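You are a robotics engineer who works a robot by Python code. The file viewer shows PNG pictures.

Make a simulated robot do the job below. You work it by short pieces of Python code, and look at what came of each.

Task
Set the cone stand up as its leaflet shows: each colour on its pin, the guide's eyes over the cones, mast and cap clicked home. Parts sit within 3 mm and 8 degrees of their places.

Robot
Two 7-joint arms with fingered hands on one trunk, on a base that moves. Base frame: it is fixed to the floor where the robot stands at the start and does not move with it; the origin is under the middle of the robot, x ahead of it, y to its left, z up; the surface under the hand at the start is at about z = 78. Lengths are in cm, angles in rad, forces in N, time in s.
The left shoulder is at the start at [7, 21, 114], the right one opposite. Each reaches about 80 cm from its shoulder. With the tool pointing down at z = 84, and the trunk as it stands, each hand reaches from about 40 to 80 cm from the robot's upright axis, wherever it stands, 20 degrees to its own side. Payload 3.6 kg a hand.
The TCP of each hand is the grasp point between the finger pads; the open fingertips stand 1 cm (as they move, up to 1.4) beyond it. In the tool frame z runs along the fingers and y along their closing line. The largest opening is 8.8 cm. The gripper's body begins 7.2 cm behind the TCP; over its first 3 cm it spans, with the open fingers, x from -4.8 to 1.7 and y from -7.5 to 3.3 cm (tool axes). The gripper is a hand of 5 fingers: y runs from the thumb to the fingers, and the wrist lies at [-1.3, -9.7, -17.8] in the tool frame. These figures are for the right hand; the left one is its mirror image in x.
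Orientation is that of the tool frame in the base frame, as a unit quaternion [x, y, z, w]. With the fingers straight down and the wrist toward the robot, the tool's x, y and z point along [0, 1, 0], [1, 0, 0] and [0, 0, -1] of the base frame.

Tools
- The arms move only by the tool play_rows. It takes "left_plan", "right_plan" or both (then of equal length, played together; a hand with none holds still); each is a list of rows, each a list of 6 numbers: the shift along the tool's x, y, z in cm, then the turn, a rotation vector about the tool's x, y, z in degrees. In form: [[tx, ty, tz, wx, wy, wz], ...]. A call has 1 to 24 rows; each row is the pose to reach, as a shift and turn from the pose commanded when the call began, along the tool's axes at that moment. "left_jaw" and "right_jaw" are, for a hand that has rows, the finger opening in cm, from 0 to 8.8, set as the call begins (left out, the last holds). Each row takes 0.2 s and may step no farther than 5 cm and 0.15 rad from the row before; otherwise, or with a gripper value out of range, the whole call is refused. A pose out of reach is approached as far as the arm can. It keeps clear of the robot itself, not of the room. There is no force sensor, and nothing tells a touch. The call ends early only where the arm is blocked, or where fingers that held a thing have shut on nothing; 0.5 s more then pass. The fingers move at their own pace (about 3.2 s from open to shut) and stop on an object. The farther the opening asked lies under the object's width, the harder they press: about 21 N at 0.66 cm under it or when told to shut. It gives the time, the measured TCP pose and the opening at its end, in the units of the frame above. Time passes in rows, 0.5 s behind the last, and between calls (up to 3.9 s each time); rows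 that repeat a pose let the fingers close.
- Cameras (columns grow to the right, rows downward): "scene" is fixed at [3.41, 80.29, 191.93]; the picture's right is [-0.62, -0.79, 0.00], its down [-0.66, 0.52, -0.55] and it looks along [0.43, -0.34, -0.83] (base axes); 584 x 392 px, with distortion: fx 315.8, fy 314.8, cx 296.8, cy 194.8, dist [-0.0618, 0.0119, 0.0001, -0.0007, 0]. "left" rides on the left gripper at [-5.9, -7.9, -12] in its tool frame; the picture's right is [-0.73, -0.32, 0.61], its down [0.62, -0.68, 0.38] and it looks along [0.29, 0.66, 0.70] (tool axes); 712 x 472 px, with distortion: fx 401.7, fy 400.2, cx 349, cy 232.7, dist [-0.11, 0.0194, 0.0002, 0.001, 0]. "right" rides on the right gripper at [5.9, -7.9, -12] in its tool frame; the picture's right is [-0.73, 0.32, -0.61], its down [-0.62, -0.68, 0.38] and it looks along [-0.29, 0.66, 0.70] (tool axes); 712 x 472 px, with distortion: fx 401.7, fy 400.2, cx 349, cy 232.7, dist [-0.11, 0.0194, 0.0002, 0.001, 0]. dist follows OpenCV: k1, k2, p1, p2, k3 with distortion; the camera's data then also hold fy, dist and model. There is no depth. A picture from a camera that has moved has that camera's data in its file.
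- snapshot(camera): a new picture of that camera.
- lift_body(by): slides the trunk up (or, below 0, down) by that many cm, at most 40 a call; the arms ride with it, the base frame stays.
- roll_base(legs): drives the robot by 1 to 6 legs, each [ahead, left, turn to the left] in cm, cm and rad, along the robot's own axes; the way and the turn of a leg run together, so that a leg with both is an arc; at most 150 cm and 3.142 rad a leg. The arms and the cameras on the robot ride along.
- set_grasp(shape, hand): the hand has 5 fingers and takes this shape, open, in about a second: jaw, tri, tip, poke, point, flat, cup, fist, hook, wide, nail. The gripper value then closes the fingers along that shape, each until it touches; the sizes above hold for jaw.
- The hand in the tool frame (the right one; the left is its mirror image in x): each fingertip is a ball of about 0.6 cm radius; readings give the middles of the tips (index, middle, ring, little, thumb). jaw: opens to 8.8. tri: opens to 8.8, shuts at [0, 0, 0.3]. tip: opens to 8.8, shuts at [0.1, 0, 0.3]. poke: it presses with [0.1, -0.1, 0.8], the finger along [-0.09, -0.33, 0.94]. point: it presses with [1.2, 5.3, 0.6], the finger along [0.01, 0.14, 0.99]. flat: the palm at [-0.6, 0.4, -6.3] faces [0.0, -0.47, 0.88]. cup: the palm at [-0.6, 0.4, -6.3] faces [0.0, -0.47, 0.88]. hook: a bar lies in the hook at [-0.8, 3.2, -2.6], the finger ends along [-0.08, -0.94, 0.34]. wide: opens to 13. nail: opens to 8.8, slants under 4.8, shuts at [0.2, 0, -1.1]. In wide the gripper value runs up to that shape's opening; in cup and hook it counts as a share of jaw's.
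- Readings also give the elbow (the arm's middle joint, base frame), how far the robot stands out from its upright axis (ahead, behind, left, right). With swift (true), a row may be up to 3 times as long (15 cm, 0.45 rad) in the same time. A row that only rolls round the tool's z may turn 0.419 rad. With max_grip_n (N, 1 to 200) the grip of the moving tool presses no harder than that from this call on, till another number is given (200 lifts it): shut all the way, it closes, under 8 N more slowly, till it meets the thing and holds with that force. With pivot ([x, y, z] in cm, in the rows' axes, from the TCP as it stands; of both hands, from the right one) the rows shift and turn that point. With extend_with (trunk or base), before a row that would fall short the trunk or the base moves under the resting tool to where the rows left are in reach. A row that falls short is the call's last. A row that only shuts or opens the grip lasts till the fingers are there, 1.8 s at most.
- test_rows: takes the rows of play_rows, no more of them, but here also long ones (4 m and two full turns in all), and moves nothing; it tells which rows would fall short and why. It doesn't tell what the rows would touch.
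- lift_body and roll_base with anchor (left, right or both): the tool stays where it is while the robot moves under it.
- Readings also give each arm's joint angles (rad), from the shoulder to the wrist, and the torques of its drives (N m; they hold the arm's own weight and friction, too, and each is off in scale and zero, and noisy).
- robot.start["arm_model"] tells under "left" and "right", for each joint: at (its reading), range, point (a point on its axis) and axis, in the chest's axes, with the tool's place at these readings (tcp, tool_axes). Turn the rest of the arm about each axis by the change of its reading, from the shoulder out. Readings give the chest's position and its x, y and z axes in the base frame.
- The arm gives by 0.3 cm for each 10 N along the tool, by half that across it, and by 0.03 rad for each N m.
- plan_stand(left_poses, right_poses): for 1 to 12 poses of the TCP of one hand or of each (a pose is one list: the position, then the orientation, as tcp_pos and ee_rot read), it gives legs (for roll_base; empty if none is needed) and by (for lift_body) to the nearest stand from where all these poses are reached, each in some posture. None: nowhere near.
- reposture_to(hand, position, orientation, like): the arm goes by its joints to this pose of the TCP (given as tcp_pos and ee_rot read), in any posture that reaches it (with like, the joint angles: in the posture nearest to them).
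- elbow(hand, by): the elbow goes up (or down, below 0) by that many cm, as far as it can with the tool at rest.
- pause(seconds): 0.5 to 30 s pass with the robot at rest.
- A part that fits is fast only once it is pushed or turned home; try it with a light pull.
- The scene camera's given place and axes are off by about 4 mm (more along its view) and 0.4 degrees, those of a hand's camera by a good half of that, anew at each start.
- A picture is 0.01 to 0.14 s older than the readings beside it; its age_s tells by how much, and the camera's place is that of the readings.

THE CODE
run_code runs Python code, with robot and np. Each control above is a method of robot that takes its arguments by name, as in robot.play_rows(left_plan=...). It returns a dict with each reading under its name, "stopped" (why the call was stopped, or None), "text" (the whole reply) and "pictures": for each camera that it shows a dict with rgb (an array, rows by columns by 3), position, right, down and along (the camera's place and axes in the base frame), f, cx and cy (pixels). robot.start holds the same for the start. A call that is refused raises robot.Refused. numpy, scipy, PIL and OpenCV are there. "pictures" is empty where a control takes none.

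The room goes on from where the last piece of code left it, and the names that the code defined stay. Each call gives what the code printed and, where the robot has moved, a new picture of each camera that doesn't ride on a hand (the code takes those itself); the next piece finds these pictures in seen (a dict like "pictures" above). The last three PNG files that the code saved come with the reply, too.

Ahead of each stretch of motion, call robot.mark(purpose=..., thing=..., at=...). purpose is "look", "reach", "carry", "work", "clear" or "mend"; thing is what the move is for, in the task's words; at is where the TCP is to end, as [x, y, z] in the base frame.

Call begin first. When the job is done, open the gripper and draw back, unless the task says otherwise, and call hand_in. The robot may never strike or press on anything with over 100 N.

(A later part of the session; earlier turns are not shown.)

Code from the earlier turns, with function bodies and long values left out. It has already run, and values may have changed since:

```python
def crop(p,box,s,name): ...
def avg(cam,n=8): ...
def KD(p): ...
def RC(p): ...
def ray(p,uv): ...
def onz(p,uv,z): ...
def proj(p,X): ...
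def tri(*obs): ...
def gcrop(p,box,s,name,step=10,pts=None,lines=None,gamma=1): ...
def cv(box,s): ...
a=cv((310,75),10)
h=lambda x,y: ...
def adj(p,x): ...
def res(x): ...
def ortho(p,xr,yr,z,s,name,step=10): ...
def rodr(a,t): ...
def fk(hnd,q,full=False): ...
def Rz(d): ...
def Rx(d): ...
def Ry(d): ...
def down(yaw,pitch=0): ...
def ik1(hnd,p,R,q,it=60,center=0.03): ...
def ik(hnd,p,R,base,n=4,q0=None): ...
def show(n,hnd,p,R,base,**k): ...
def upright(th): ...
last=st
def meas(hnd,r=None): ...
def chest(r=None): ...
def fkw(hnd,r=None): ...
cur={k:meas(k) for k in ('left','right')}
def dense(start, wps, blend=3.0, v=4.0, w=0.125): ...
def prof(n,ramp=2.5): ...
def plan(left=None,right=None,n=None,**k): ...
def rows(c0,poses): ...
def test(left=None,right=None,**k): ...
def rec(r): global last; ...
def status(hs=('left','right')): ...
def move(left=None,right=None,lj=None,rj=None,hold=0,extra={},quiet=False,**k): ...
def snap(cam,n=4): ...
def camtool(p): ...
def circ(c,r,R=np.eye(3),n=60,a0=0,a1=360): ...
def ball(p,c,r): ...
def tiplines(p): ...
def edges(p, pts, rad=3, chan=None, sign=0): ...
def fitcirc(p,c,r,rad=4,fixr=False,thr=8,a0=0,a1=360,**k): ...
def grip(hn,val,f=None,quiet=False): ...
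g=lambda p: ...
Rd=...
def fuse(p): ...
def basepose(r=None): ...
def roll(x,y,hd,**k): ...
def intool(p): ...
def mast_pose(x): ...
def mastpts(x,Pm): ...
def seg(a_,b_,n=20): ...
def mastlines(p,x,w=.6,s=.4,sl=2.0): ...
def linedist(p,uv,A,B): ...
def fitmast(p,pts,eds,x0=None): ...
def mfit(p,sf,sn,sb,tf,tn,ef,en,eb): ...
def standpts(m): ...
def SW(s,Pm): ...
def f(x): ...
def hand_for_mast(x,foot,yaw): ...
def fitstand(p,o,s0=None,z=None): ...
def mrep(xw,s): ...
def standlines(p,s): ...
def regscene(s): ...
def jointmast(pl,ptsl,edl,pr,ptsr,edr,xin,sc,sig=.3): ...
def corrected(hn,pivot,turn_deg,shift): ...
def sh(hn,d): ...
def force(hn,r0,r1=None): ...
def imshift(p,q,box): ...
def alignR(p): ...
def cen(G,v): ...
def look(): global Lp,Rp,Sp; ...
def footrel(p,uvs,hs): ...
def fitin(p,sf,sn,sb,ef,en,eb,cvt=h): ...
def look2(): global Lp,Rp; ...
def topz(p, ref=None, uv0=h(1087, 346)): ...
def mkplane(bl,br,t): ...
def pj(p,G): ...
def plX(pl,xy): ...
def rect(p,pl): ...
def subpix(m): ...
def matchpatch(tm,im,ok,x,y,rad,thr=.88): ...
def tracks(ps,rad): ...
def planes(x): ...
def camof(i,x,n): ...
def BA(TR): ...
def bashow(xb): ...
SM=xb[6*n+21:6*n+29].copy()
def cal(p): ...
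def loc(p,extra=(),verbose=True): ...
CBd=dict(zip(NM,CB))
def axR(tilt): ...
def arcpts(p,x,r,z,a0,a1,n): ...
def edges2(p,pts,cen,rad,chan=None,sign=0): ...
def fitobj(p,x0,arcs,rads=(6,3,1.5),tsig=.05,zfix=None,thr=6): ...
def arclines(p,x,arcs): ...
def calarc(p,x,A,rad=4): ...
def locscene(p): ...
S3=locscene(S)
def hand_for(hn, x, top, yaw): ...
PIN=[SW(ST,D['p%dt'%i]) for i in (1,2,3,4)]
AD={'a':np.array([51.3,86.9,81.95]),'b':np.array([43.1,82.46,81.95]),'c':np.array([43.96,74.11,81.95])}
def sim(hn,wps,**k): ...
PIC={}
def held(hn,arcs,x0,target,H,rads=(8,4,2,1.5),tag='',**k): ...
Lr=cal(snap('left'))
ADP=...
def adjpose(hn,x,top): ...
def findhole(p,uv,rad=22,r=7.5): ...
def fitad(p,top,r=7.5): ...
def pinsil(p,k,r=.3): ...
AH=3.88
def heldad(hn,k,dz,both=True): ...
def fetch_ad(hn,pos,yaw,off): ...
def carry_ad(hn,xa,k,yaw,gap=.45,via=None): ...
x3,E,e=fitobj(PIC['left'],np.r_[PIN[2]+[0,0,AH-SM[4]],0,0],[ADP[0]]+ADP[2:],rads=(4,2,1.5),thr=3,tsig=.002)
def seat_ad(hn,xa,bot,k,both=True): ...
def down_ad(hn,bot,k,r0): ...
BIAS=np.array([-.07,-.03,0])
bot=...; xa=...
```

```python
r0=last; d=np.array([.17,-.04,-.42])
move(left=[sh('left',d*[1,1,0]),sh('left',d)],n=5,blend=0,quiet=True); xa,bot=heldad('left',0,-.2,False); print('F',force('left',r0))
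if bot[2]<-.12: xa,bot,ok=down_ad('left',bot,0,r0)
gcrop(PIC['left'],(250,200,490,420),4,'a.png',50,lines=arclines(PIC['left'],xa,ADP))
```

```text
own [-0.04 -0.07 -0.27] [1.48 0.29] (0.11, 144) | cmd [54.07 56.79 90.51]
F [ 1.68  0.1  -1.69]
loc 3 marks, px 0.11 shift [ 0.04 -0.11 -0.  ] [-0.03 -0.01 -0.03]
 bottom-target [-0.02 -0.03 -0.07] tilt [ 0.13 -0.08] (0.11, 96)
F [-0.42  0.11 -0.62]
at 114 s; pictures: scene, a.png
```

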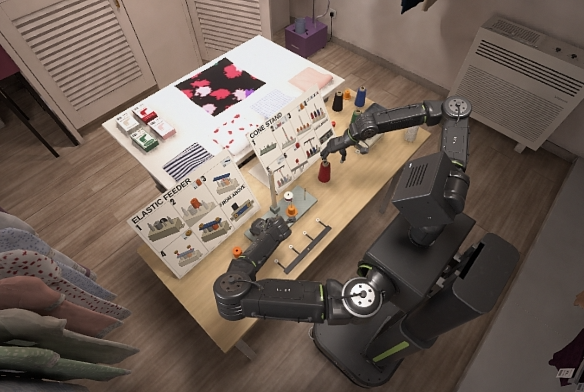

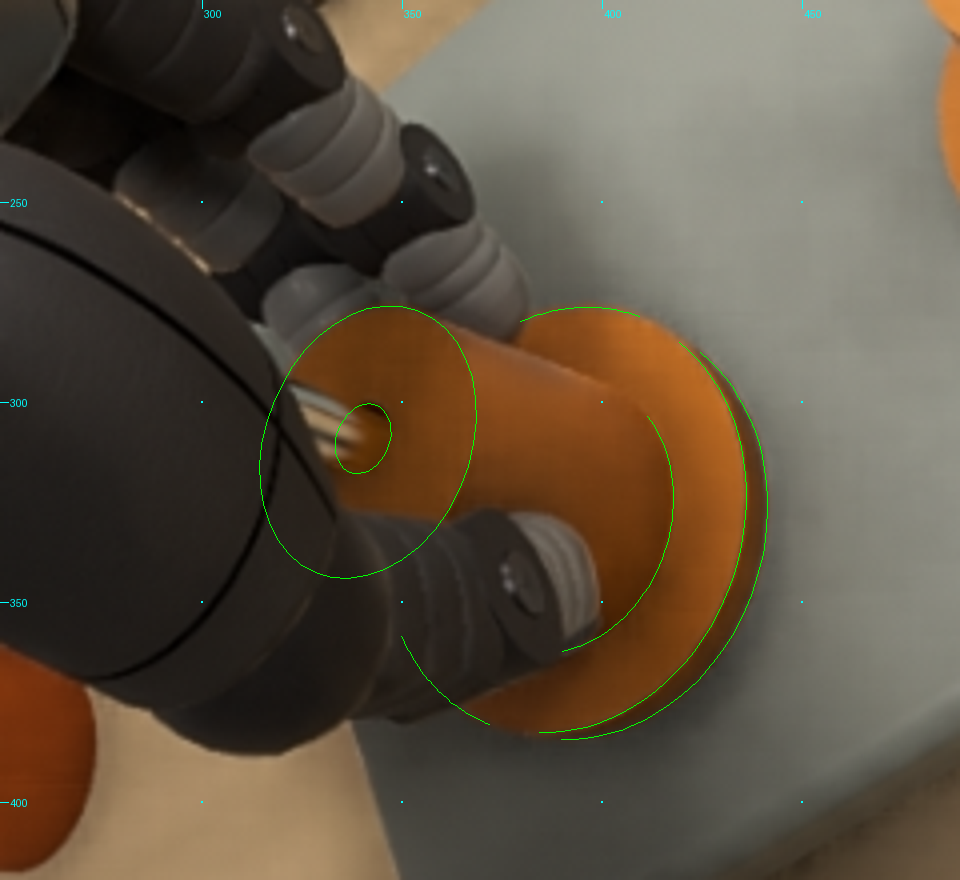

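```python
Rd_=cal(Rd); Le_=CBd['Le']; Lb_=CBd['Lb']
FAR={}
for k,o in {'green':[(Lb_,h(497,75)),(Rd_,h(585,40)),(S3,a(482,360)),(Le_,h(627,109))],'black':[(Rd_,h(733,31)),(S3,a(294,176)),(Le_,h(561,21))],'blue':[(Rd_,h(823,181)),(S3,a(526,130))],
 'cap':[(Lb_,h(501,268)),(Rd_,h(503,35)),(S3,a(235,477)),(Le_,h(599,269))],'white':[(Rd_,h(561,511)),(S3,a(1057,466))],'red':[(S3,a(157,877)),(CBd['L0'],h(1147,53)),(CBd['R0'],h(357,311))]}.items(): FAR[k],e=tri(*o); print(k,FAR[k],e)
FAR['ad']=onz(S3,a(375,163),81.95); print(FAR['ad'])
print('leg',onz(Rd_,h(226,801),0),onz(Rd_,h(245,775),0),onz(S3,(110+1092/4,60+612/4),0))
def best(hn,p,yaws,B):
    o=[(ik(hn,p,down(y),B,q0=[1.6,.5,-2,1.5,1,-.9,1.0])[:2],y) for y in yaws]; o.sort(); return (o[0][1],float(o[0][0][0]),-float(o[0][0][1]))
for B in [(24,5,9,114),(26,5,9,114),(26,10,9,114),(26,5,25,114),(27,8,25,110),(26,2,35,114),(26,8,35,114)]:
    print(B,'ad',best('right',FAR['ad']-[0,0,1],[50],B),best('right',FAR['ad']-[0,0,1],[-40],B),'black',best('right',FAR['black']-[0,0,2],[-20,0,20],B),'white',best('right',FAR['white']-[0,0,2],[-40,-20,0],B),
      'p4',best('right',PIN[3]+[0,0,4],[10,30,50,70],B),'p3',best('right',PIN[2]+[0,0,11],[20,45,70],B),'p2',best('right',PIN[1]+[0,0,11],[50,70],B),'red',best('left',FAR['red']-[0,0,2],[-30,-10],B),'p1',best('left',PIN[0]+[0,0,11],[0,20],B))
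```

```text
green [ 76.48 -14.1   88.99] [0.01, 0.08, 0.14, 0.07]
black [ 92.21 -16.5   88.7 ] [0.15, 0.17, 0.08]
blue [ 87.5  -28.19  88.88] [0.14, 0.14]
cap [84.37 -6.6  79.89] [0.01, 0.23, 0.17, 0.06]
white [ 54.74 -30.44  88.94] [0.17, 0.17]
red [62.07 19.01 89.11] [0.13, 0.11, 0.06]
[ 96.32 -27.27  81.95]
leg [ 52.79 -34.73   0.  ] [ 56.31 -34.2    0.  ] [ 53.22 -35.92  -0.  ]
(24, 5, 9, 114) ad (50, 3.1, 0.38) (-40, 0.0, 0.43) black (20, 0.0, 0.7) white (0, 6.3, 0.01) p4 (70, 0.0, 0.29) p3 (70, 0.0, 0.03) p2 (70, 22.7, 0.01) red (-30, 0.0, 0.16) p1 (0, 0.0, 0.39)
(26, 5, 9, 114) ad (50, 0.7, 0.16) (-40, 0.0, 0.4) black (20, 0.0, 0.69) white (0, 9.1, 0.01) p4 (70, 0.0, 0.27) p3 (70, 0.0, 0.02) p2 (70, 22.9, 0.01) red (-30, 0.0, 0.09) p1 (0, 0.0, 0.4)
(26, 10, 9, 114) ad (50, 2.9, 0.01) (-40, 0.0, 0.47) black (20, 0.0, 0.72) white (0, 0.0, 0.05) p4 (70, 0.0, 0.41) p3 (70, 0.0, 0.17) p2 (70, 8.7, 0.01) red (-30, 0.0, 0.12) p1 (0, 0.0, 0.26)
(26, 5, 25, 114) ad (50, 0.0, 0.51) (-40, 0.0, 0.4) black (20, 0.0, 0.73) white (0, 4.2, 0.01) p4 (70, 0.0, 0.43) p3 (70, 0.0, 0.34) p2 (70, 0.0, 0.08) red (-30, 0.0, 0.31) p1 (0, 0.0, 0.42)
(27, 8, 25, 110) ad (50, 0.0, 0.44) (-40, 0.0, 0.35) black (20, 0.0, 0.63) white (-20, 7.1, 0.01) p4 (70, 0.0, 0.43) p3 (70, 0.0, 0.41) p2 (70, 0.0, 0.16) red (-30, 0.0, 0.25) p1 (0, 0.0, 0.3)
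(26, 2, 35, 114) ad (50, 0.0, 0.27) (-40, 0.0, 0.39) black (20, 0.0, 0.73) white (0, 4.5, 0.01) p4 (70, 0.0, 0.4) p3 (70, 0.0, 0.42) p2 (70, 0.0, 0.21) red (-30, 0.0, 0.46) p1 (0, 0.0, 0.47)
(26, 8, 35, 114) ad (50, 0.0, 0.13) (-40, 0.0, 0.52) black (20, 0.0, 0.77) white (-20, 0.1, 0.01) p4 (70, 0.0, 0.3) p3 (70, 0.0, 0.42) p2 (70, 0.0, 0.39) red (-30, 0.0, 0.47) p1 (0, 0.0, 0.48)
at 114 s; pictures: none, as the robot has not moved
```

```python
def bestq(hn,p,yaw,B,pitch=0):
    o=[ik(hn,p,down(yaw,pitch),B,q0=s) for s in ([1.6,.5,-2,1.5,1,-.9,1.0],[2.0,.8,-2.2,1.5,2.0,-.9,-1.0],[1.8,1.2,-2.2,2,.6,-.9,1.0])]; o.sort(key=lambda x:x[:2]); return o[0]
f3=lambda o:'%.1f/%.2f'%(o[0],-o[1])
for B in [(26,10,33,114),(26,10,33,124),(26,12,30,124),(26,12,30,132),(24,14,30,122),(24,14,30,132),(24,18,30,120),(24,18,30,132)]:
    print(B,'ad',f3(bestq('right',FAR['ad']-[0,0,1],-45,B)),'white',f3(bestq('right',FAR['white']-[0,0,2],-40,B)),'p4',f3(bestq('right',PIN[3]+[0,0,4],40,B)),'p2',f3(bestq('right',PIN[1]+[0,0,11],70,B)),
     'g189',f3(bestq('right',[40.1,46.2,78.7],189,B)),'top9',f3(bestq('right',[61.5,46.3,107],9,B)),'g9',f3(bestq('right',[40.1,46.2,78.7],9,B)),'top189',f3(bestq('right',[61.5,46.3,107],189,B)),
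     'L g189',f3(bestq('left',[40.1,46.2,78.7],189,B)),'L top9',f3(bestq('left',[61.5,46.3,107],9,B)))
```

```text
(26, 10, 33, 114) ad 0.0/0.49 white 2.3/0.01 p4 0.0/0.27 p2 0.0/0.40 g189 0.0/0.02 top9 0.0/0.12 g9 19.9/0.01 top189 30.3/0.01 L g189 0.0/0.12 L top9 0.0/0.40
(26, 10, 33, 124) ad 0.0/0.72 white 0.0/0.06 p4 0.0/0.16 p2 0.0/0.39 g189 12.3/0.01 top9 0.0/0.14 g9 15.6/0.01 top189 19.3/0.01 L g189 0.0/0.17 L top9 0.0/0.41
(26, 12, 30, 124) ad 0.0/0.74 white 0.0/0.12 p4 0.0/0.16 p2 0.0/0.38 g189 9.0/0.01 top9 0.0/0.14 g9 15.9/0.01 top189 16.2/0.01 L g189 0.0/0.18 L top9 0.0/0.33
(26, 12, 30, 132) ad 0.0/0.38 white 4.0/0.01 p4 0.0/0.08 p2 0.0/0.38 g189 16.5/0.01 top9 0.0/0.12 g9 16.5/0.01 top189 12.4/0.01 L g189 0.0/0.21 L top9 0.0/0.36
(24, 14, 30, 122) ad 0.0/0.77 white 0.0/0.19 p4 0.0/0.17 p2 0.0/0.44 g189 0.0/0.05 top9 0.0/0.19 g9 14.0/0.01 top189 16.0/0.01 L g189 0.0/0.18 L top9 0.0/0.38
(24, 14, 30, 132) ad 2.5/0.05 white 2.1/0.01 p4 0.0/0.09 p2 0.0/0.45 g189 15.9/0.01 top9 0.0/0.17 g9 5.0/0.01 top189 9.9/0.01 L g189 0.0/0.21 L top9 0.0/0.41
(24, 18, 30, 120) ad 0.0/0.70 white 0.0/0.08 p4 0.0/0.13 p2 0.0/0.50 g189 0.0/0.23 top9 0.0/0.22 g9 12.6/0.01 top189 9.1/0.01 L g189 0.0/0.21 L top9 0.0/0.35
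(24, 18, 30, 132) ad 4.2/0.09 white 3.4/0.01 p4 0.0/0.04 p2 0.0/0.43 g189 0.0/0.05 top9 0.0/0.20 g9 4.9/0.01 top189 2.5/0.01 L g189 0.0/0.23 L top9 0.0/0.37
at 114 s; pictures: none, as the robot has not moved
```

```python
def lift(by):
    z0=chest()[0][2]; r=rec(robot.lift_body(by=by))
    if r['stopped']: print('STOPPED',r['stopped'])
    for hn in cur: cur[hn]=(cur[hn][0]+[0,0,by],cur[hn][1])
robot.mark(purpose='clear',thing='adapter',at=[54.1,56.8,90.4])
grip('left',4.6,quiet=True)
lift(8)
b0=basepose(); hd=np.degrees(b0[2]); Wd=lambda x,y,z:np.r_[b0[:2],0]+Rz(hd)@[x,y,z]
wl=[sh('left',[0,0,4]),(Wd(34,-2,98),down(hd-50))]; wr=[(Wd(29,-47,101),down(hd-55))]
t=test(left=wl,right=wr,blend=1.5)
if 'every row is in reach' in t['text']:
    robot.mark(purpose='reach',thing='adapter',at=[96.3,-27.3,81.1])
    r=move(left=wl,right=wr,lj=6.2,rj=4.4,blend=1.5)
    Lu=loc(snap('left')); gcrop(Lu,(0,0,712,472),2,'a.png',50); print(last['stands out'])
```

```text
16 rows: right hand would fall short: row 11, 12, 13 (row 11: joint 4 at its end (1 is at the shoulder); short by 2.4 cm and 0.122 rad; another posture of the arm reaches the last pose; with extend_with the robot looks for a place from which the rows are in reach)
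left fingertips at the last pose, as now bent (base frame): [[42.1, 35.0, 97.8], [43.0, 36.0, 97.8], [41.2, 39.4, 102.8], [41.8, 40.2, 103.3], [38.1, 39.4, 97.8]]
right fingertips at the last pose, as now bent (base frame): [[44.7, -9.5, 100.8], [43.6, -10.5, 100.8], [40.1, -8.9, 105.8], [39.4, -9.4, 106.3], [39.9, -5.6, 100.9]]
at 117 s; pictures: scene
```

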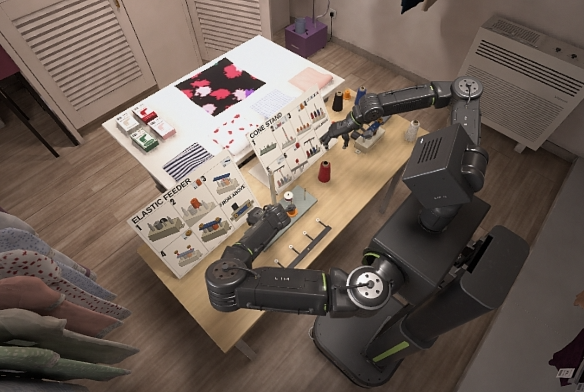

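```python
wr=[(Wd(45,-36,103),down(hd-12)),(Wd(32,-53,101),down(hd-58))]
t=test(left=wl,right=wr,blend=2)
if 'every row is in reach' in t['text']:
    robot.mark(purpose='reach',thing='adapter',at=[96.3,-27.3,81.1])
    r=move(left=wl,right=wr,lj=6.2,rj=4.4,blend=2)
    Lu=loc(snap('left')); gcrop(Lu,(0,0,712,472),2,'a.png',50); print(last['stands out'])
    if not r['stopped']:
        roll(24,14,30)
        Lv=loc(snap('left'));Rv=loc(snap('right')); gcrop(Lv,(0,0,712,472),2,'b.png',50,pts=pj(Lv,FAR['red']));gcrop(Rv,(0,0,712,472),2,'c.png',50,pts=pj(Rv,np.array([FAR[k] for k in ('ad','blue','black','cap','green')])))
```

```text
17 rows: every row is in reach
left fingertips at the last pose, as now bent (base frame): [[42.1, 35.0, 97.8], [43.0, 36.0, 97.8], [41.2, 39.4, 102.8], [41.8, 40.2, 103.3], [38.1, 39.4, 97.8]]
right fingertips at the last pose, as now bent (base frame): [[48.5, -15.1, 100.8], [47.3, -16.0, 100.7], [43.9, -14.2, 105.8], [43.2, -14.7, 106.3], [43.9, -11.0, 100.9]]
left cmd [40.2 37.4 98. ] meas-cmd [ 0.13 -0.15  0.39] [ 0.26 -0.01  0.59] fk-cmd [-0.19 -0.28  0.25] [ 0.26 -0.21  0.52] open 6.24
  q [1.735, 0.487, -1.965, 2.405, 0.764, -1.005, 1.34] tau [8.77, 0.49, 5.11, 0.36, -0.35, 0.12, -0.03] elbow [35.64, 72.08, 125.64]
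  tips [[-0.75, 3.68, 0.38], [0.74, 3.76, 0.31], [2.13, -0.63, -4.67], [3.12, -0.66, -5.18], [-0.04, -3.75, 0.27]]
right cmd [ 45.84 -13.32 101.  ] meas-cmd [ 0.11 -0.06  0.25] [0.32 0.12 0.12] fk-cmd [-0.04 -0.27  0.19] [ 0.53 -0.1   0.07] open 4.37
  q [1.522, 1.995, -1.642, 2.251, 0.88, -1.307, 1.395] tau [0.37, 0.25, 5.83, -0.16, -0.5, 0.05, 0.03] elbow [10.99, -15.65, 122.41]
  tips [[0.71, 2.84, 0.31], [-0.72, 2.74, 0.37], [-2.11, -0.6, -4.71], [-2.99, -0.74, -5.26], [-0.02, -2.83, 0.3]]
t 121.4 base [6.28, 34.3, 0.15] chest [6.22, 34.1, 122.0]
loc 60 marks, px 0.05 shift [-0.05  0.08 -0.11] [ 0.01  0.12 -0.07]
[41.4, 26.7, 39.9, 58.7]
left cmd [54.05 29.05 98.  ] meas-cmd [0.33 0.41 0.22] [ 0.16 -0.03  0.43] fk-cmd [0.3  0.19 0.23] [ 0.3  -0.19  0.49] open 6.24
  q [1.735, 0.489, -1.965, 2.405, 0.763, -1.005, 1.34] tau [8.71, -1.05, 4.83, 0.39, -0.29, 0.12, -0.01] elbow [37.37, 60.38, 125.53]
  tips [[-0.75, 3.68, 0.38], [0.74, 3.76, 0.31], [2.13, -0.63, -4.67], [3.12, -0.66, -5.18], [-0.04, -3.75, 0.27]]
right cmd [ 77.97 -16.03 101.  ] meas-cmd [0.37 0.27 0.35] [ 0.06 -0.1   0.07] fk-cmd [0.31 0.07 0.24] [ 0.31 -0.18 -0.08] open 4.37
  q [1.522, 1.997, -1.642, 2.253, 0.874, -1.307, 1.396] tau [0.8, -0.4, 5.6, -0.42, -0.49, 0.14, 0.02] elbow [46.63, -30.72, 122.31]
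  tips [[0.71, 2.84, 0.31], [-0.72, 2.74, 0.37], [-2.11, -0.6, -4.71], [-2.99, -0.74, -5.26], [-0.02, -2.83, 0.3]]
t 124.1 base [23.66, 13.68, 0.527] chest [23.97, 14.01, 121.96]
loc 47 marks, px 0.07 shift [ 0.01 -0.02  0.03] [ 0.06  0.05 -0.03]
loc: no marks
at 124 s; pictures: scene, a.png, b.png, c.png
```

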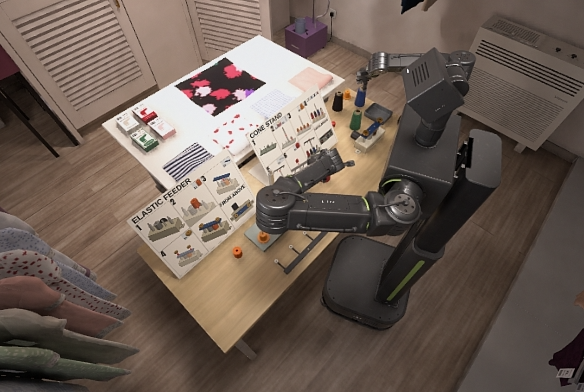

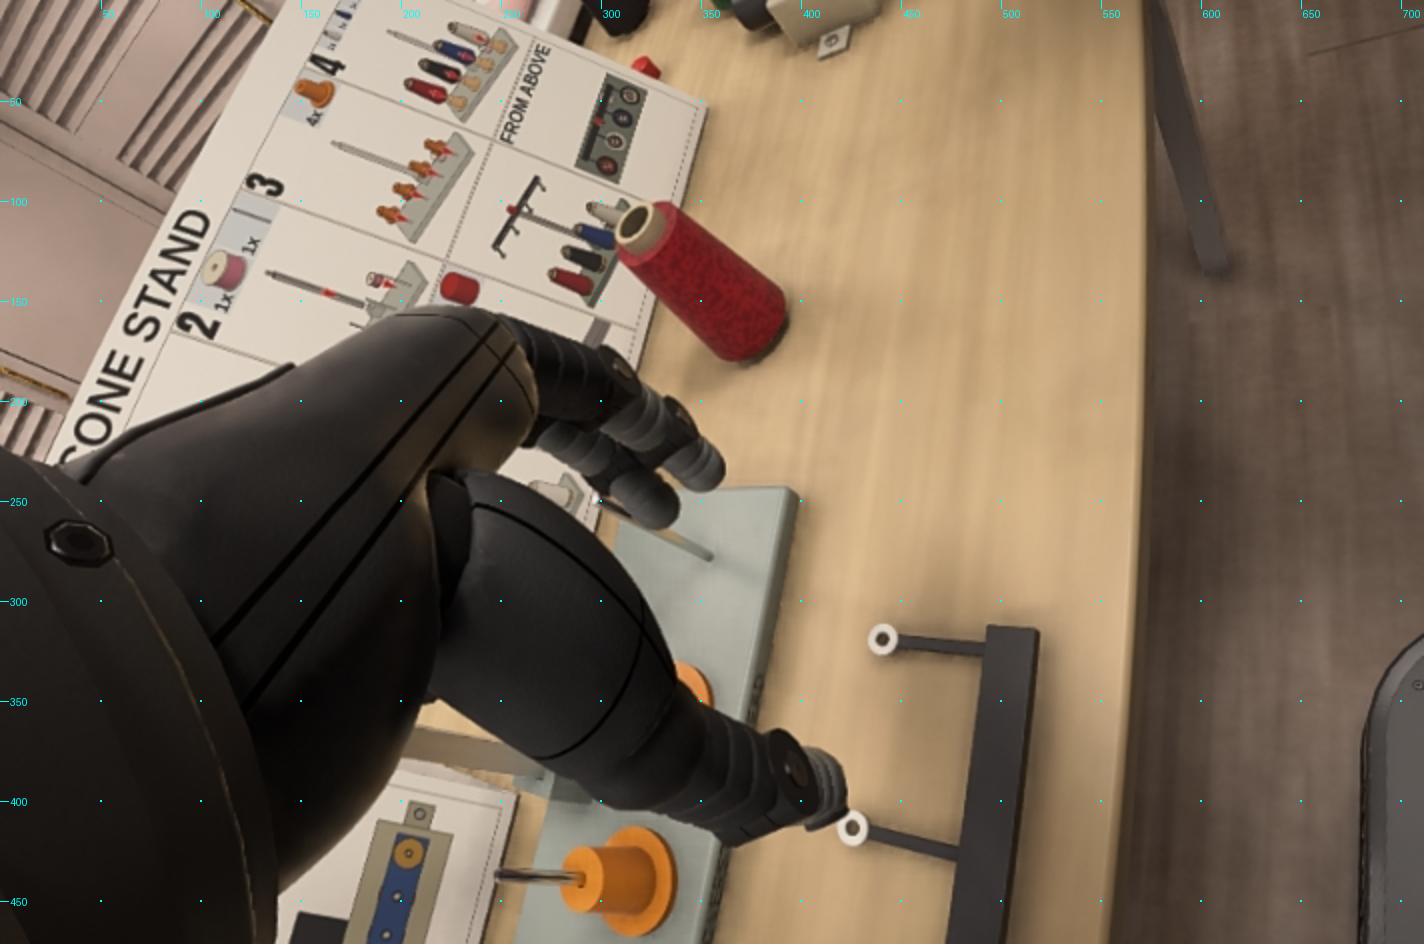

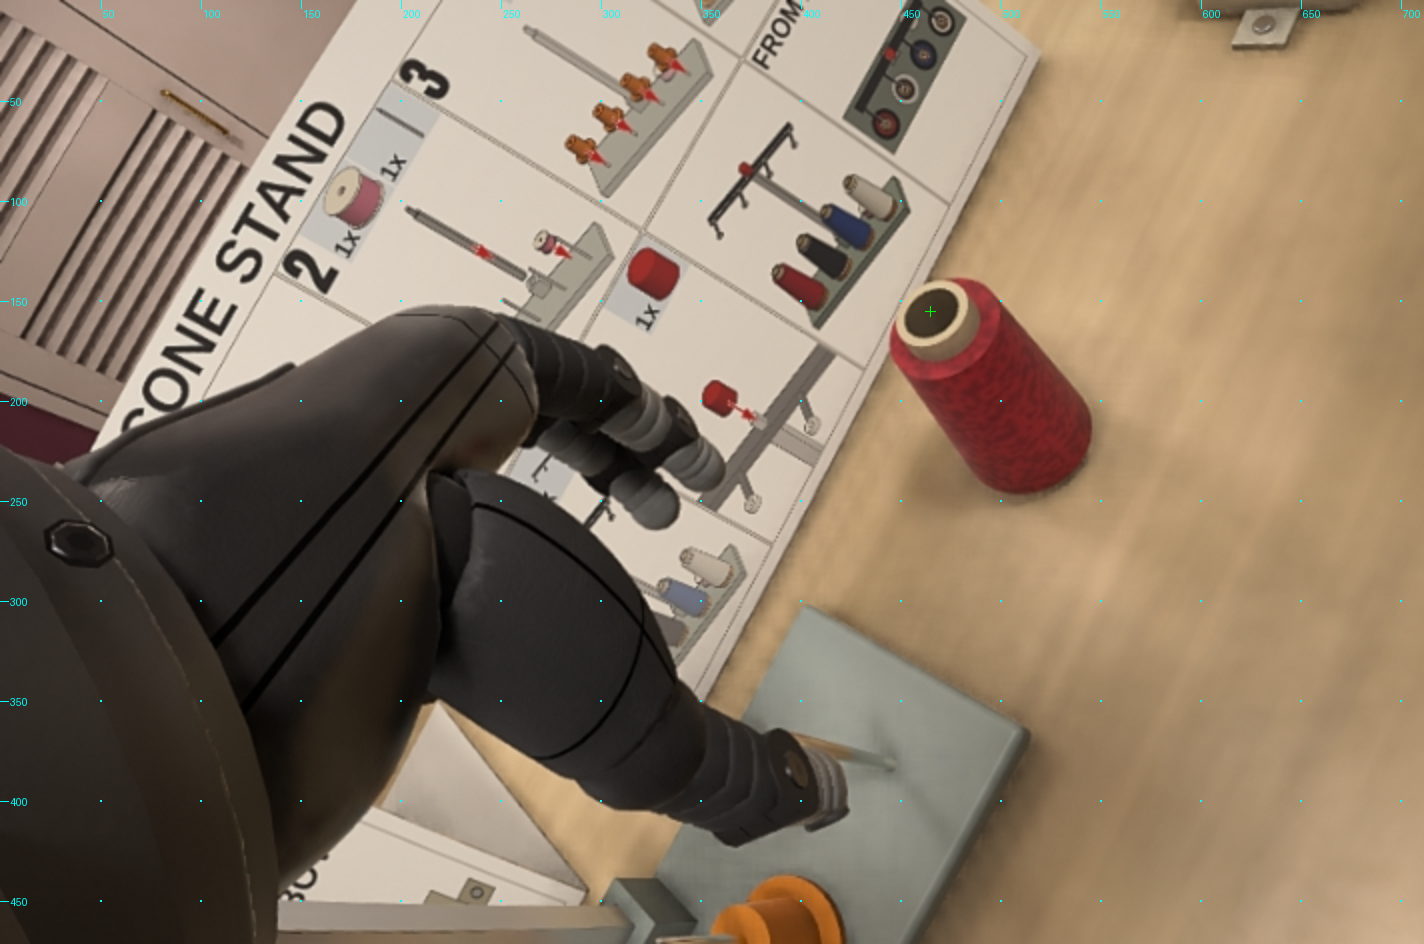

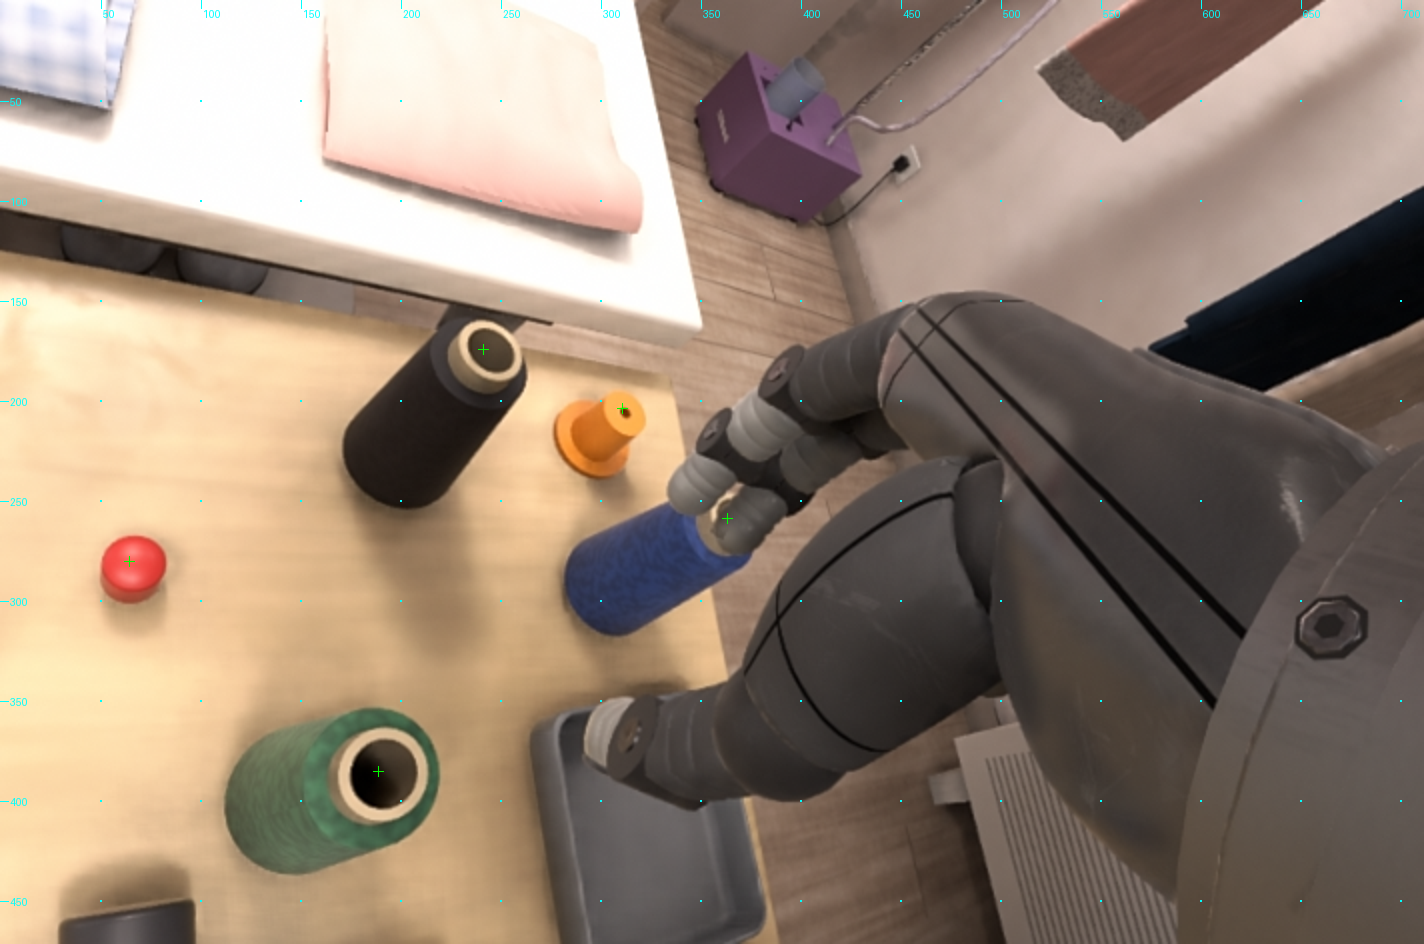

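```python
for hn in cur: cur[hn]=(cur[hn][0]+[.38,.35,0],cur[hn][1])
print(tri((Lv,h(931,312)),(Lu,h(635,220)),(CBd['R0'],h(357,311)),(CBd['L0'],h(1147,53))))
for z in (88.9,89.1): print(z,fitcirc(Lv,onz(Lv,h(931,312),z),1.0,chan=[1,1,1],sign=1)[:2],fitcirc(CBd['R0'],onz(CBd['R0'],h(357,311),z),1.0,chan=[1,1,1],sign=1)[:2])
zc=89.0
c1,r1,_,_=fitcirc(Lv,onz(Lv,h(931,312),zc),1.0,chan=[1,1,1],sign=1); xr=np.r_[c1,0,0]
A1=calarc(Lv,xr,(1.3,0,60,300,[0,1,0],-1),3);A2=calarc(Lv,xr,(2.0,-1.0,-100,100,[1,1,1],-1),4);A3=calarc(Lv,xr,(2.75,-10.5,-95,95,[0,1,0],1),5);A4=calarc(Lv,xr,(1.35,-1,-80,80,[0,1,0],-1),4); print(c1,r1,A1,A2,A3,A4)
CONE=[(float(r1),0,-180,180,[1,1,1],1),A1,A4,A2,A3]
gcrop(Lv,(430,125,560,260),7,'a.png',20,lines=arclines(Lv,xr,CONE))
FAR['red']=c1
FAR['black']=fitcirc(Rv,onz(Rv,h(491,350),zc),1.0,chan=[1,1,1],sign=1)[0]; FAR['green']=fitcirc(Rv,onz(Rv,h(385,773),zc),1.0,chan=[1,1,1],sign=1)[0]
x4,E,e=fitobj(Rv,np.r_[onz(Rv,h(625,412),81.95),0,0],ADP,rads=(3,1.5),thr=3,tsig=.001,zfix=81.92); FAR['ad']=x4[:3]; print(FAR,e)
gcrop(Rv,(30,150,400,330),4,'b.png',20,lines=arclines(Rv,x4,ADP)+arclines(Rv,np.r_[FAR['black'],0,0],CONE)+arclines(Rv,np.r_[87.4,-28.3,zc,0,0],CONE))
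```

```text
(array([61.94, 19.03, 89.17]), [0.05, 0.04, 0.04, 0.05])
88.9 (array([62.17, 19.  , 88.9 ]), np.float64(0.9868068652075748)) (array([62.18, 19.05, 88.9 ]), np.float64(0.9737280513584232))
89.1 (array([62.01, 19.07, 89.1 ]), np.float64(0.9778253189596556)) (array([62.03, 19.01, 89.1 ]), np.float64(0.9678928941223959))
[62.09 19.04 89.  ] 0.9820323742128445 (1.313, -0.013, 60, 300, [0, 1, 0], -1) (2.016, -1.058, -100, 100, [1, 1, 1], -1) (2.776, -10.248, -95, 95, [0, 1, 0], 1) (1.35, -1.007, -80, 80, [0, 1, 0], -1)
{'green': array([ 76.42, -14.27,  89.  ]), 'black': array([ 92.08, -16.69,  89.  ]), 'blue': array([ 87.5 , -28.19,  88.88]), 'cap': array([84.37, -6.6 , 79.89]), 'white': array([ 54.74, -30.44,  88.94]), 'red': array([62.09, 19.04, 89.  ]), 'ad': array([ 96.13, -27.45,  81.92])} (0.11, 196)
at 124 s; pictures: a.png, b.png
```

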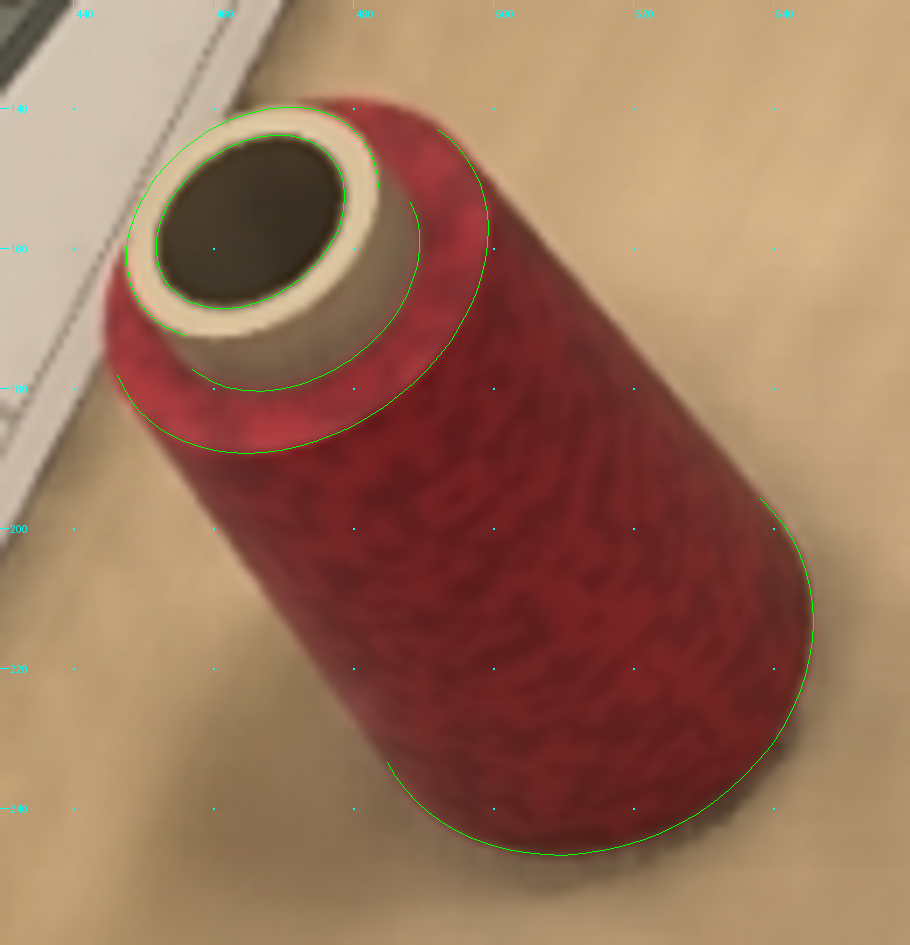

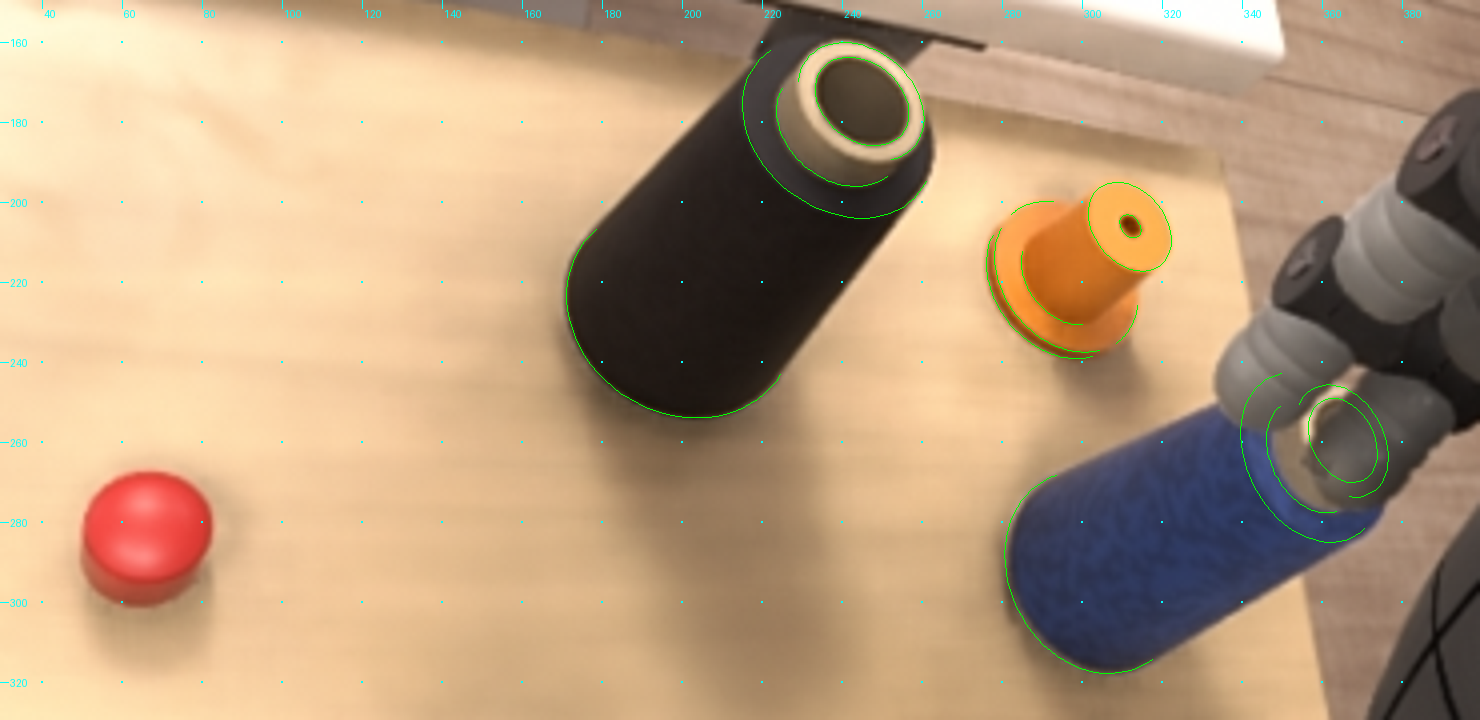

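```python
FAR['red']=np.array([62.0,19.05,89.1]);FAR['blue']=np.array([87.4,-28.3,89.05])
wr=[([96.1,-27.45,95],down(-45)),([96.1,-27.45,84.0],down(-45))]; wl=[([62.0,19.05,95],down(-25)),([62.0,19.05,89.5],down(-25))]
t=test(left=wl,right=wr,blend=2)
if 'every row is in reach' in t['text']:
    move(left=wl,right=wr,blend=2)
    Lw=loc(snap('left'));Rw=cal(snap('right')); Sw=dict(S3,rgb=snap('scene')['rgb'])
    x4,E,e=fitad(Rw,FAR['ad']); print(x4[:3],e)
    xr,E,e=fitobj(Lw,np.r_[FAR['red'],0,0],CONE,rads=(6,3,1.5),thr=3); print(xr[:3],np.degrees(xr[3:]),e)
    gcrop(Rw,(0,0,712,472),2,'a.png',50);gcrop(Lw,(0,0,712,472),2,'b.png',50,lines=arclines(Lw,xr,CONE));gcrop(Sw,(315,50,400,130),10,'c.png',50)
```

```text
11 rows: every row is in reach
left fingertips at the last pose, as now bent (base frame): [[65.1, 17.0, 89.4], [65.7, 18.3, 89.4], [62.4, 21.3, 94.4], [62.7, 22.2, 94.9], [58.6, 20.7, 89.4]]
right fingertips at the last pose, as now bent (base frame): [[98.5, -28.9, 84.0], [97.5, -29.9, 83.9], [94.1, -28.4, 89.0], [93.4, -29.0, 89.5], [94.1, -25.4, 84.0]]
left cmd [62.   19.05 89.5 ] meas-cmd [0.11 0.12 0.31] [-0.1  -0.06  0.76] fk-cmd [ 0.12 -0.12  0.32] [0.14 0.07 0.81] open 6.24
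  q [1.501, 0.058, -1.997, 1.925, 0.665, -0.918, 1.321] tau [9.71, -0.28, 5.77, 0.75, -0.35, 0.06, -0.01] elbow [46.37, 50.24, 118.92]
  tips [[-0.75, 3.68, 0.38], [0.74, 3.76, 0.31], [2.13, -0.63, -4.67], [3.12, -0.66, -5.18], [-0.04, -3.75, 0.27]]
right cmd [ 96.1  -27.45  84.  ] meas-cmd [-0.11  0.07  0.37] [-0.06 -0.15 -0.23] fk-cmd [-0.12 -0.12  0.32] [-0.06  0.05 -0.09] open 4.37
  q [1.115, 1.326, -1.744, 0.981, 1.058, -0.731, 1.431] tau [6.24, 5.88, 3.95, -1.74, -0.38, -0.03, 0.13] elbow [63.0, -21.17, 117.33]
  tips [[0.71, 2.84, 0.31], [-0.72, 2.74, 0.37], [-2.11, -0.6, -4.71], [-2.99, -0.74, -5.26], [-0.02, -2.83, 0.3]]
t 127.6 base [23.66, 13.69, 0.527] chest [24.19, 13.81, 122.28]
loc 29 marks, px 0.1 shift [0.09 0.04 0.01] [-0.03 -0.04 -0.02]
[ 95.9  -27.63  81.98] (0.1, 187)
[62.06 19.06 89.04] [ 0.05 -0.12] (0.12, 156)
at 128 s; pictures: scene, a.png, b.png, c.png
```

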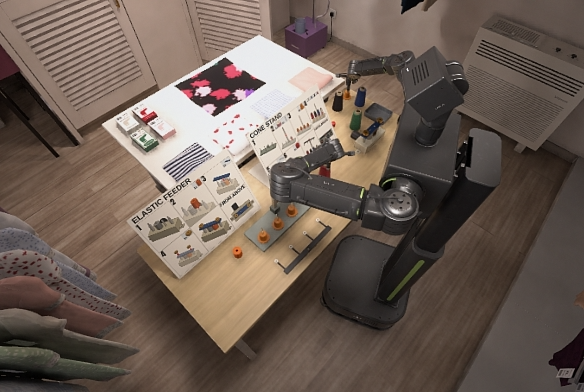

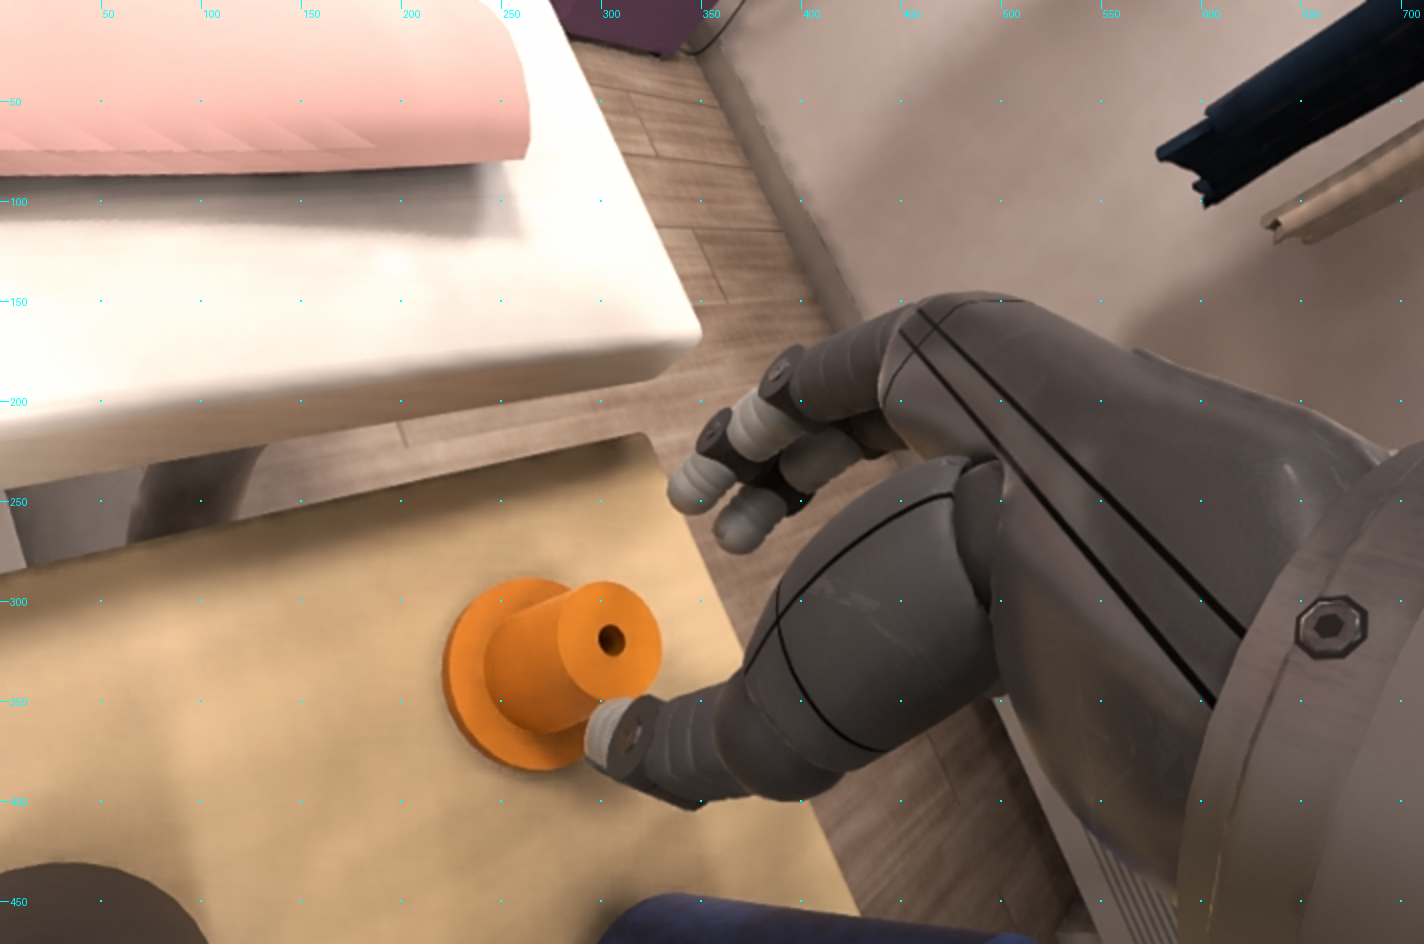

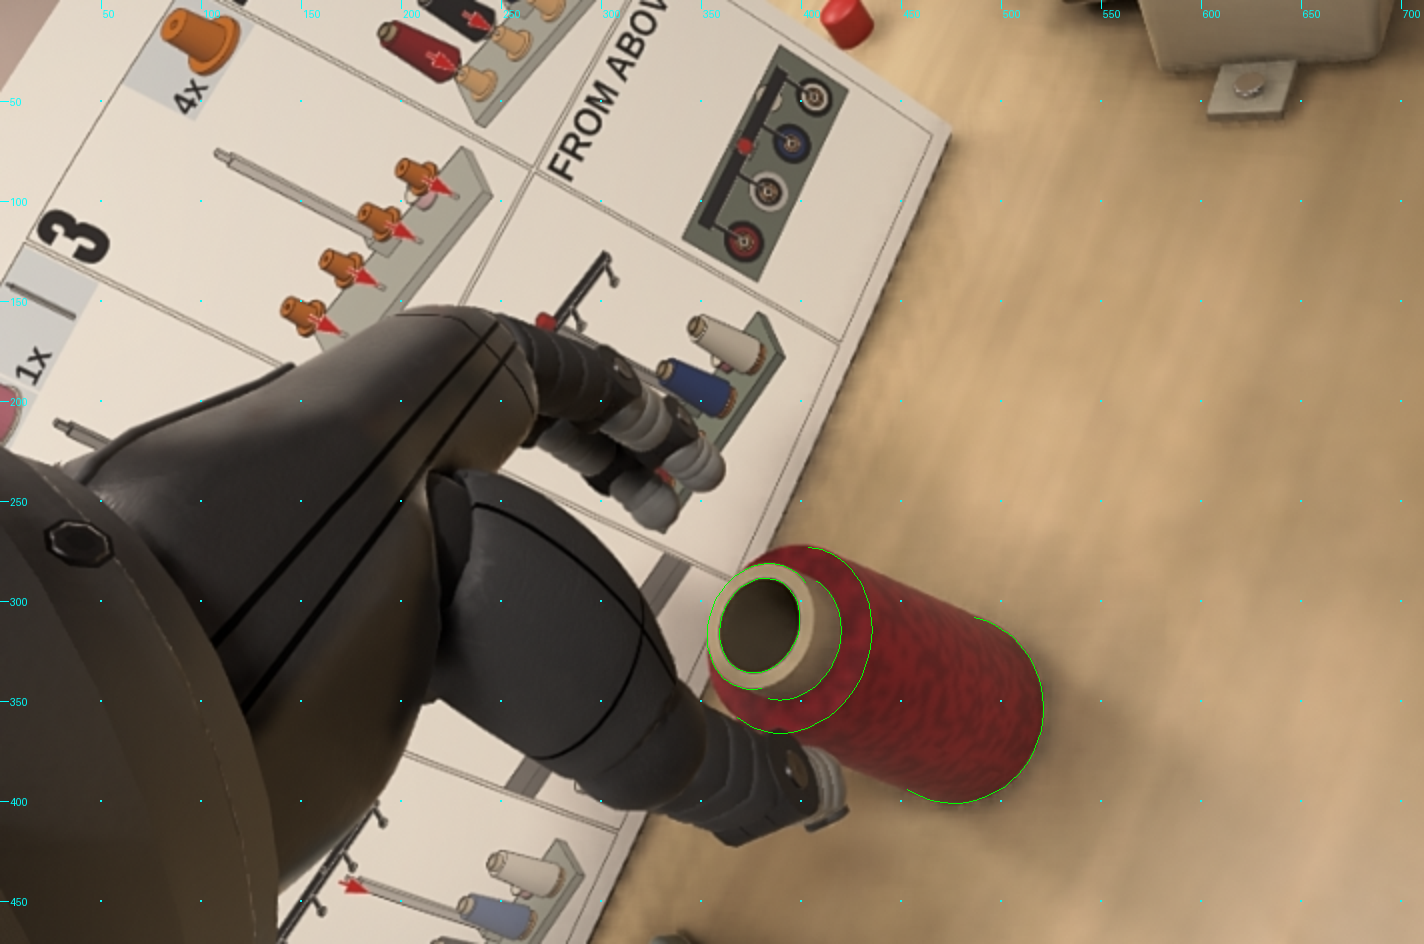

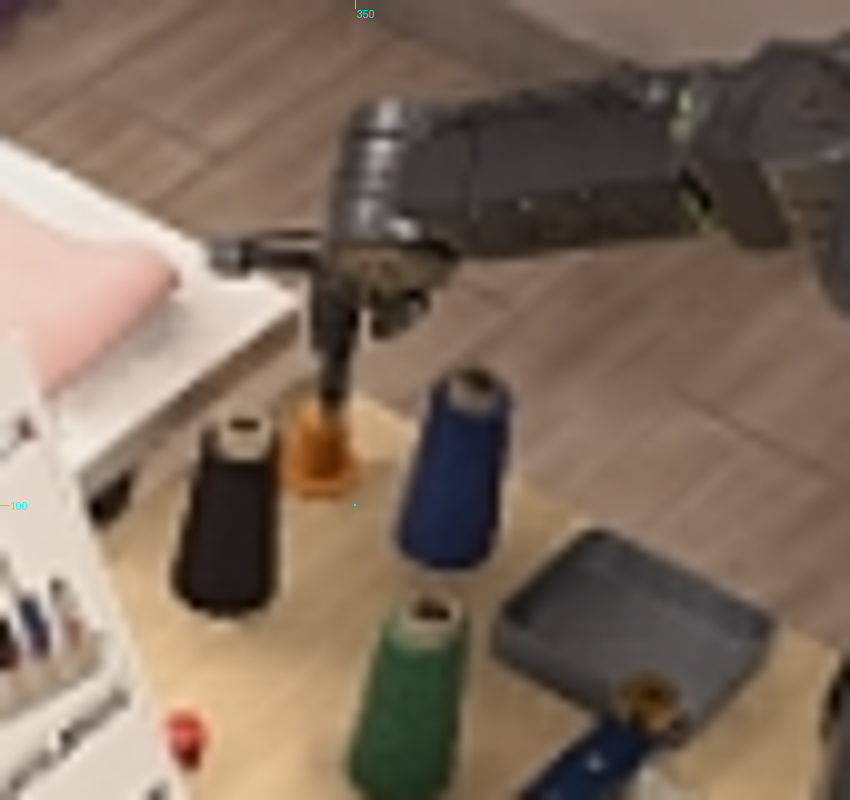

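```python
move(left=[([62.0,19.0,86.5],down(-25))],right=[([96.0,-27.6,80.85],down(-45))],v=2,quiet=True)
r=rec(robot.play_rows(left_plan=[[0]*6],right_plan=[[0]*6],left_jaw=0,right_jaw=0,max_grip_n=9)); status()
Lw=loc(snap('left'));Rw=cal(snap('right'))
x4,E,e=fitad(Rw,x4[:3]); print(x4[:3],np.degrees(x4[3:]),e)
def fitcone(p,top,arcs=None):
    best=None
    for dx in (0,.3,-.3):
      for dy in (0,.3,-.3):
        o=fitobj(p,np.r_[np.array(top)+[dx,dy,0],0,0],arcs or CONE,rads=(7,3,1.5),thr=3)
        if best is None or o[2][1]>best[2][1]: best=o
    return best
xr,E,e=fitcone(Lw,xr[:3]); print(xr[:3],np.degrees(xr[3:]),e)
gcrop(Rw,(200,200,450,420),4,'a.png',50,lines=arclines(Rw,x4,ADP));gcrop(Lw,(250,200,550,420),4,'b.png',50,lines=arclines(Lw,xr,CONE))
```

```text
left cmd [62.  19.  86.5] meas-cmd [-0.04  0.    0.22] [-0.16  0.04  0.76] fk-cmd [ 0.08 -0.21  0.33] [ 0.15 -0.01  0.8 ] open 3.45
  q [1.424, 0.047, -2.028, 1.871, 0.588, -0.902, 1.326] tau [9.28, -0.56, 5.63, 0.95, -0.38, 0.03, -0.03] elbow [46.05, 50.0, 116.64]
  tips [[-0.72, 2.12, 0.34], [0.7, 2.11, 0.31], [2.09, -0.58, -5.12], [3.14, -0.57, -5.66], [-0.02, -2.81, 0.26]]
right cmd [ 96.   -27.6   80.85] meas-cmd [0.01 0.02 0.2 ] [-0.11 -0.04 -0.08] fk-cmd [-0.02 -0.1   0.19] [ 0.06 -0.07 -0.11] open 1.84
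  q [1.028, 1.244, -1.749, 0.859, 1.1, -0.644, 1.438] tau [6.96, 6.57, 3.52, -2.34, -0.3, 0.06, 0.05] elbow [63.63, -19.64, 115.54]
  tips [[0.71, 1.57, 0.36], [-0.76, 1.32, 0.28], [-2.13, -0.55, -5.1], [-2.95, -0.71, -5.61], [0.03, -1.67, 0.21]]
t 130.7 base [23.66, 13.69, 0.527] chest [24.19, 13.81, 122.28]
loc 21 marks, px 0.09 shift [0.09 0.06 0.06] [ 0.08  0.07 -0.07]
[ 96.24 -27.53  82.  ] [0.44 0.87] (0.09, 179)
[62.12 18.96 89.06] [0.35 0.28] (0.13, 115)
at 131 s; pictures: scene, a.png, b.png
```

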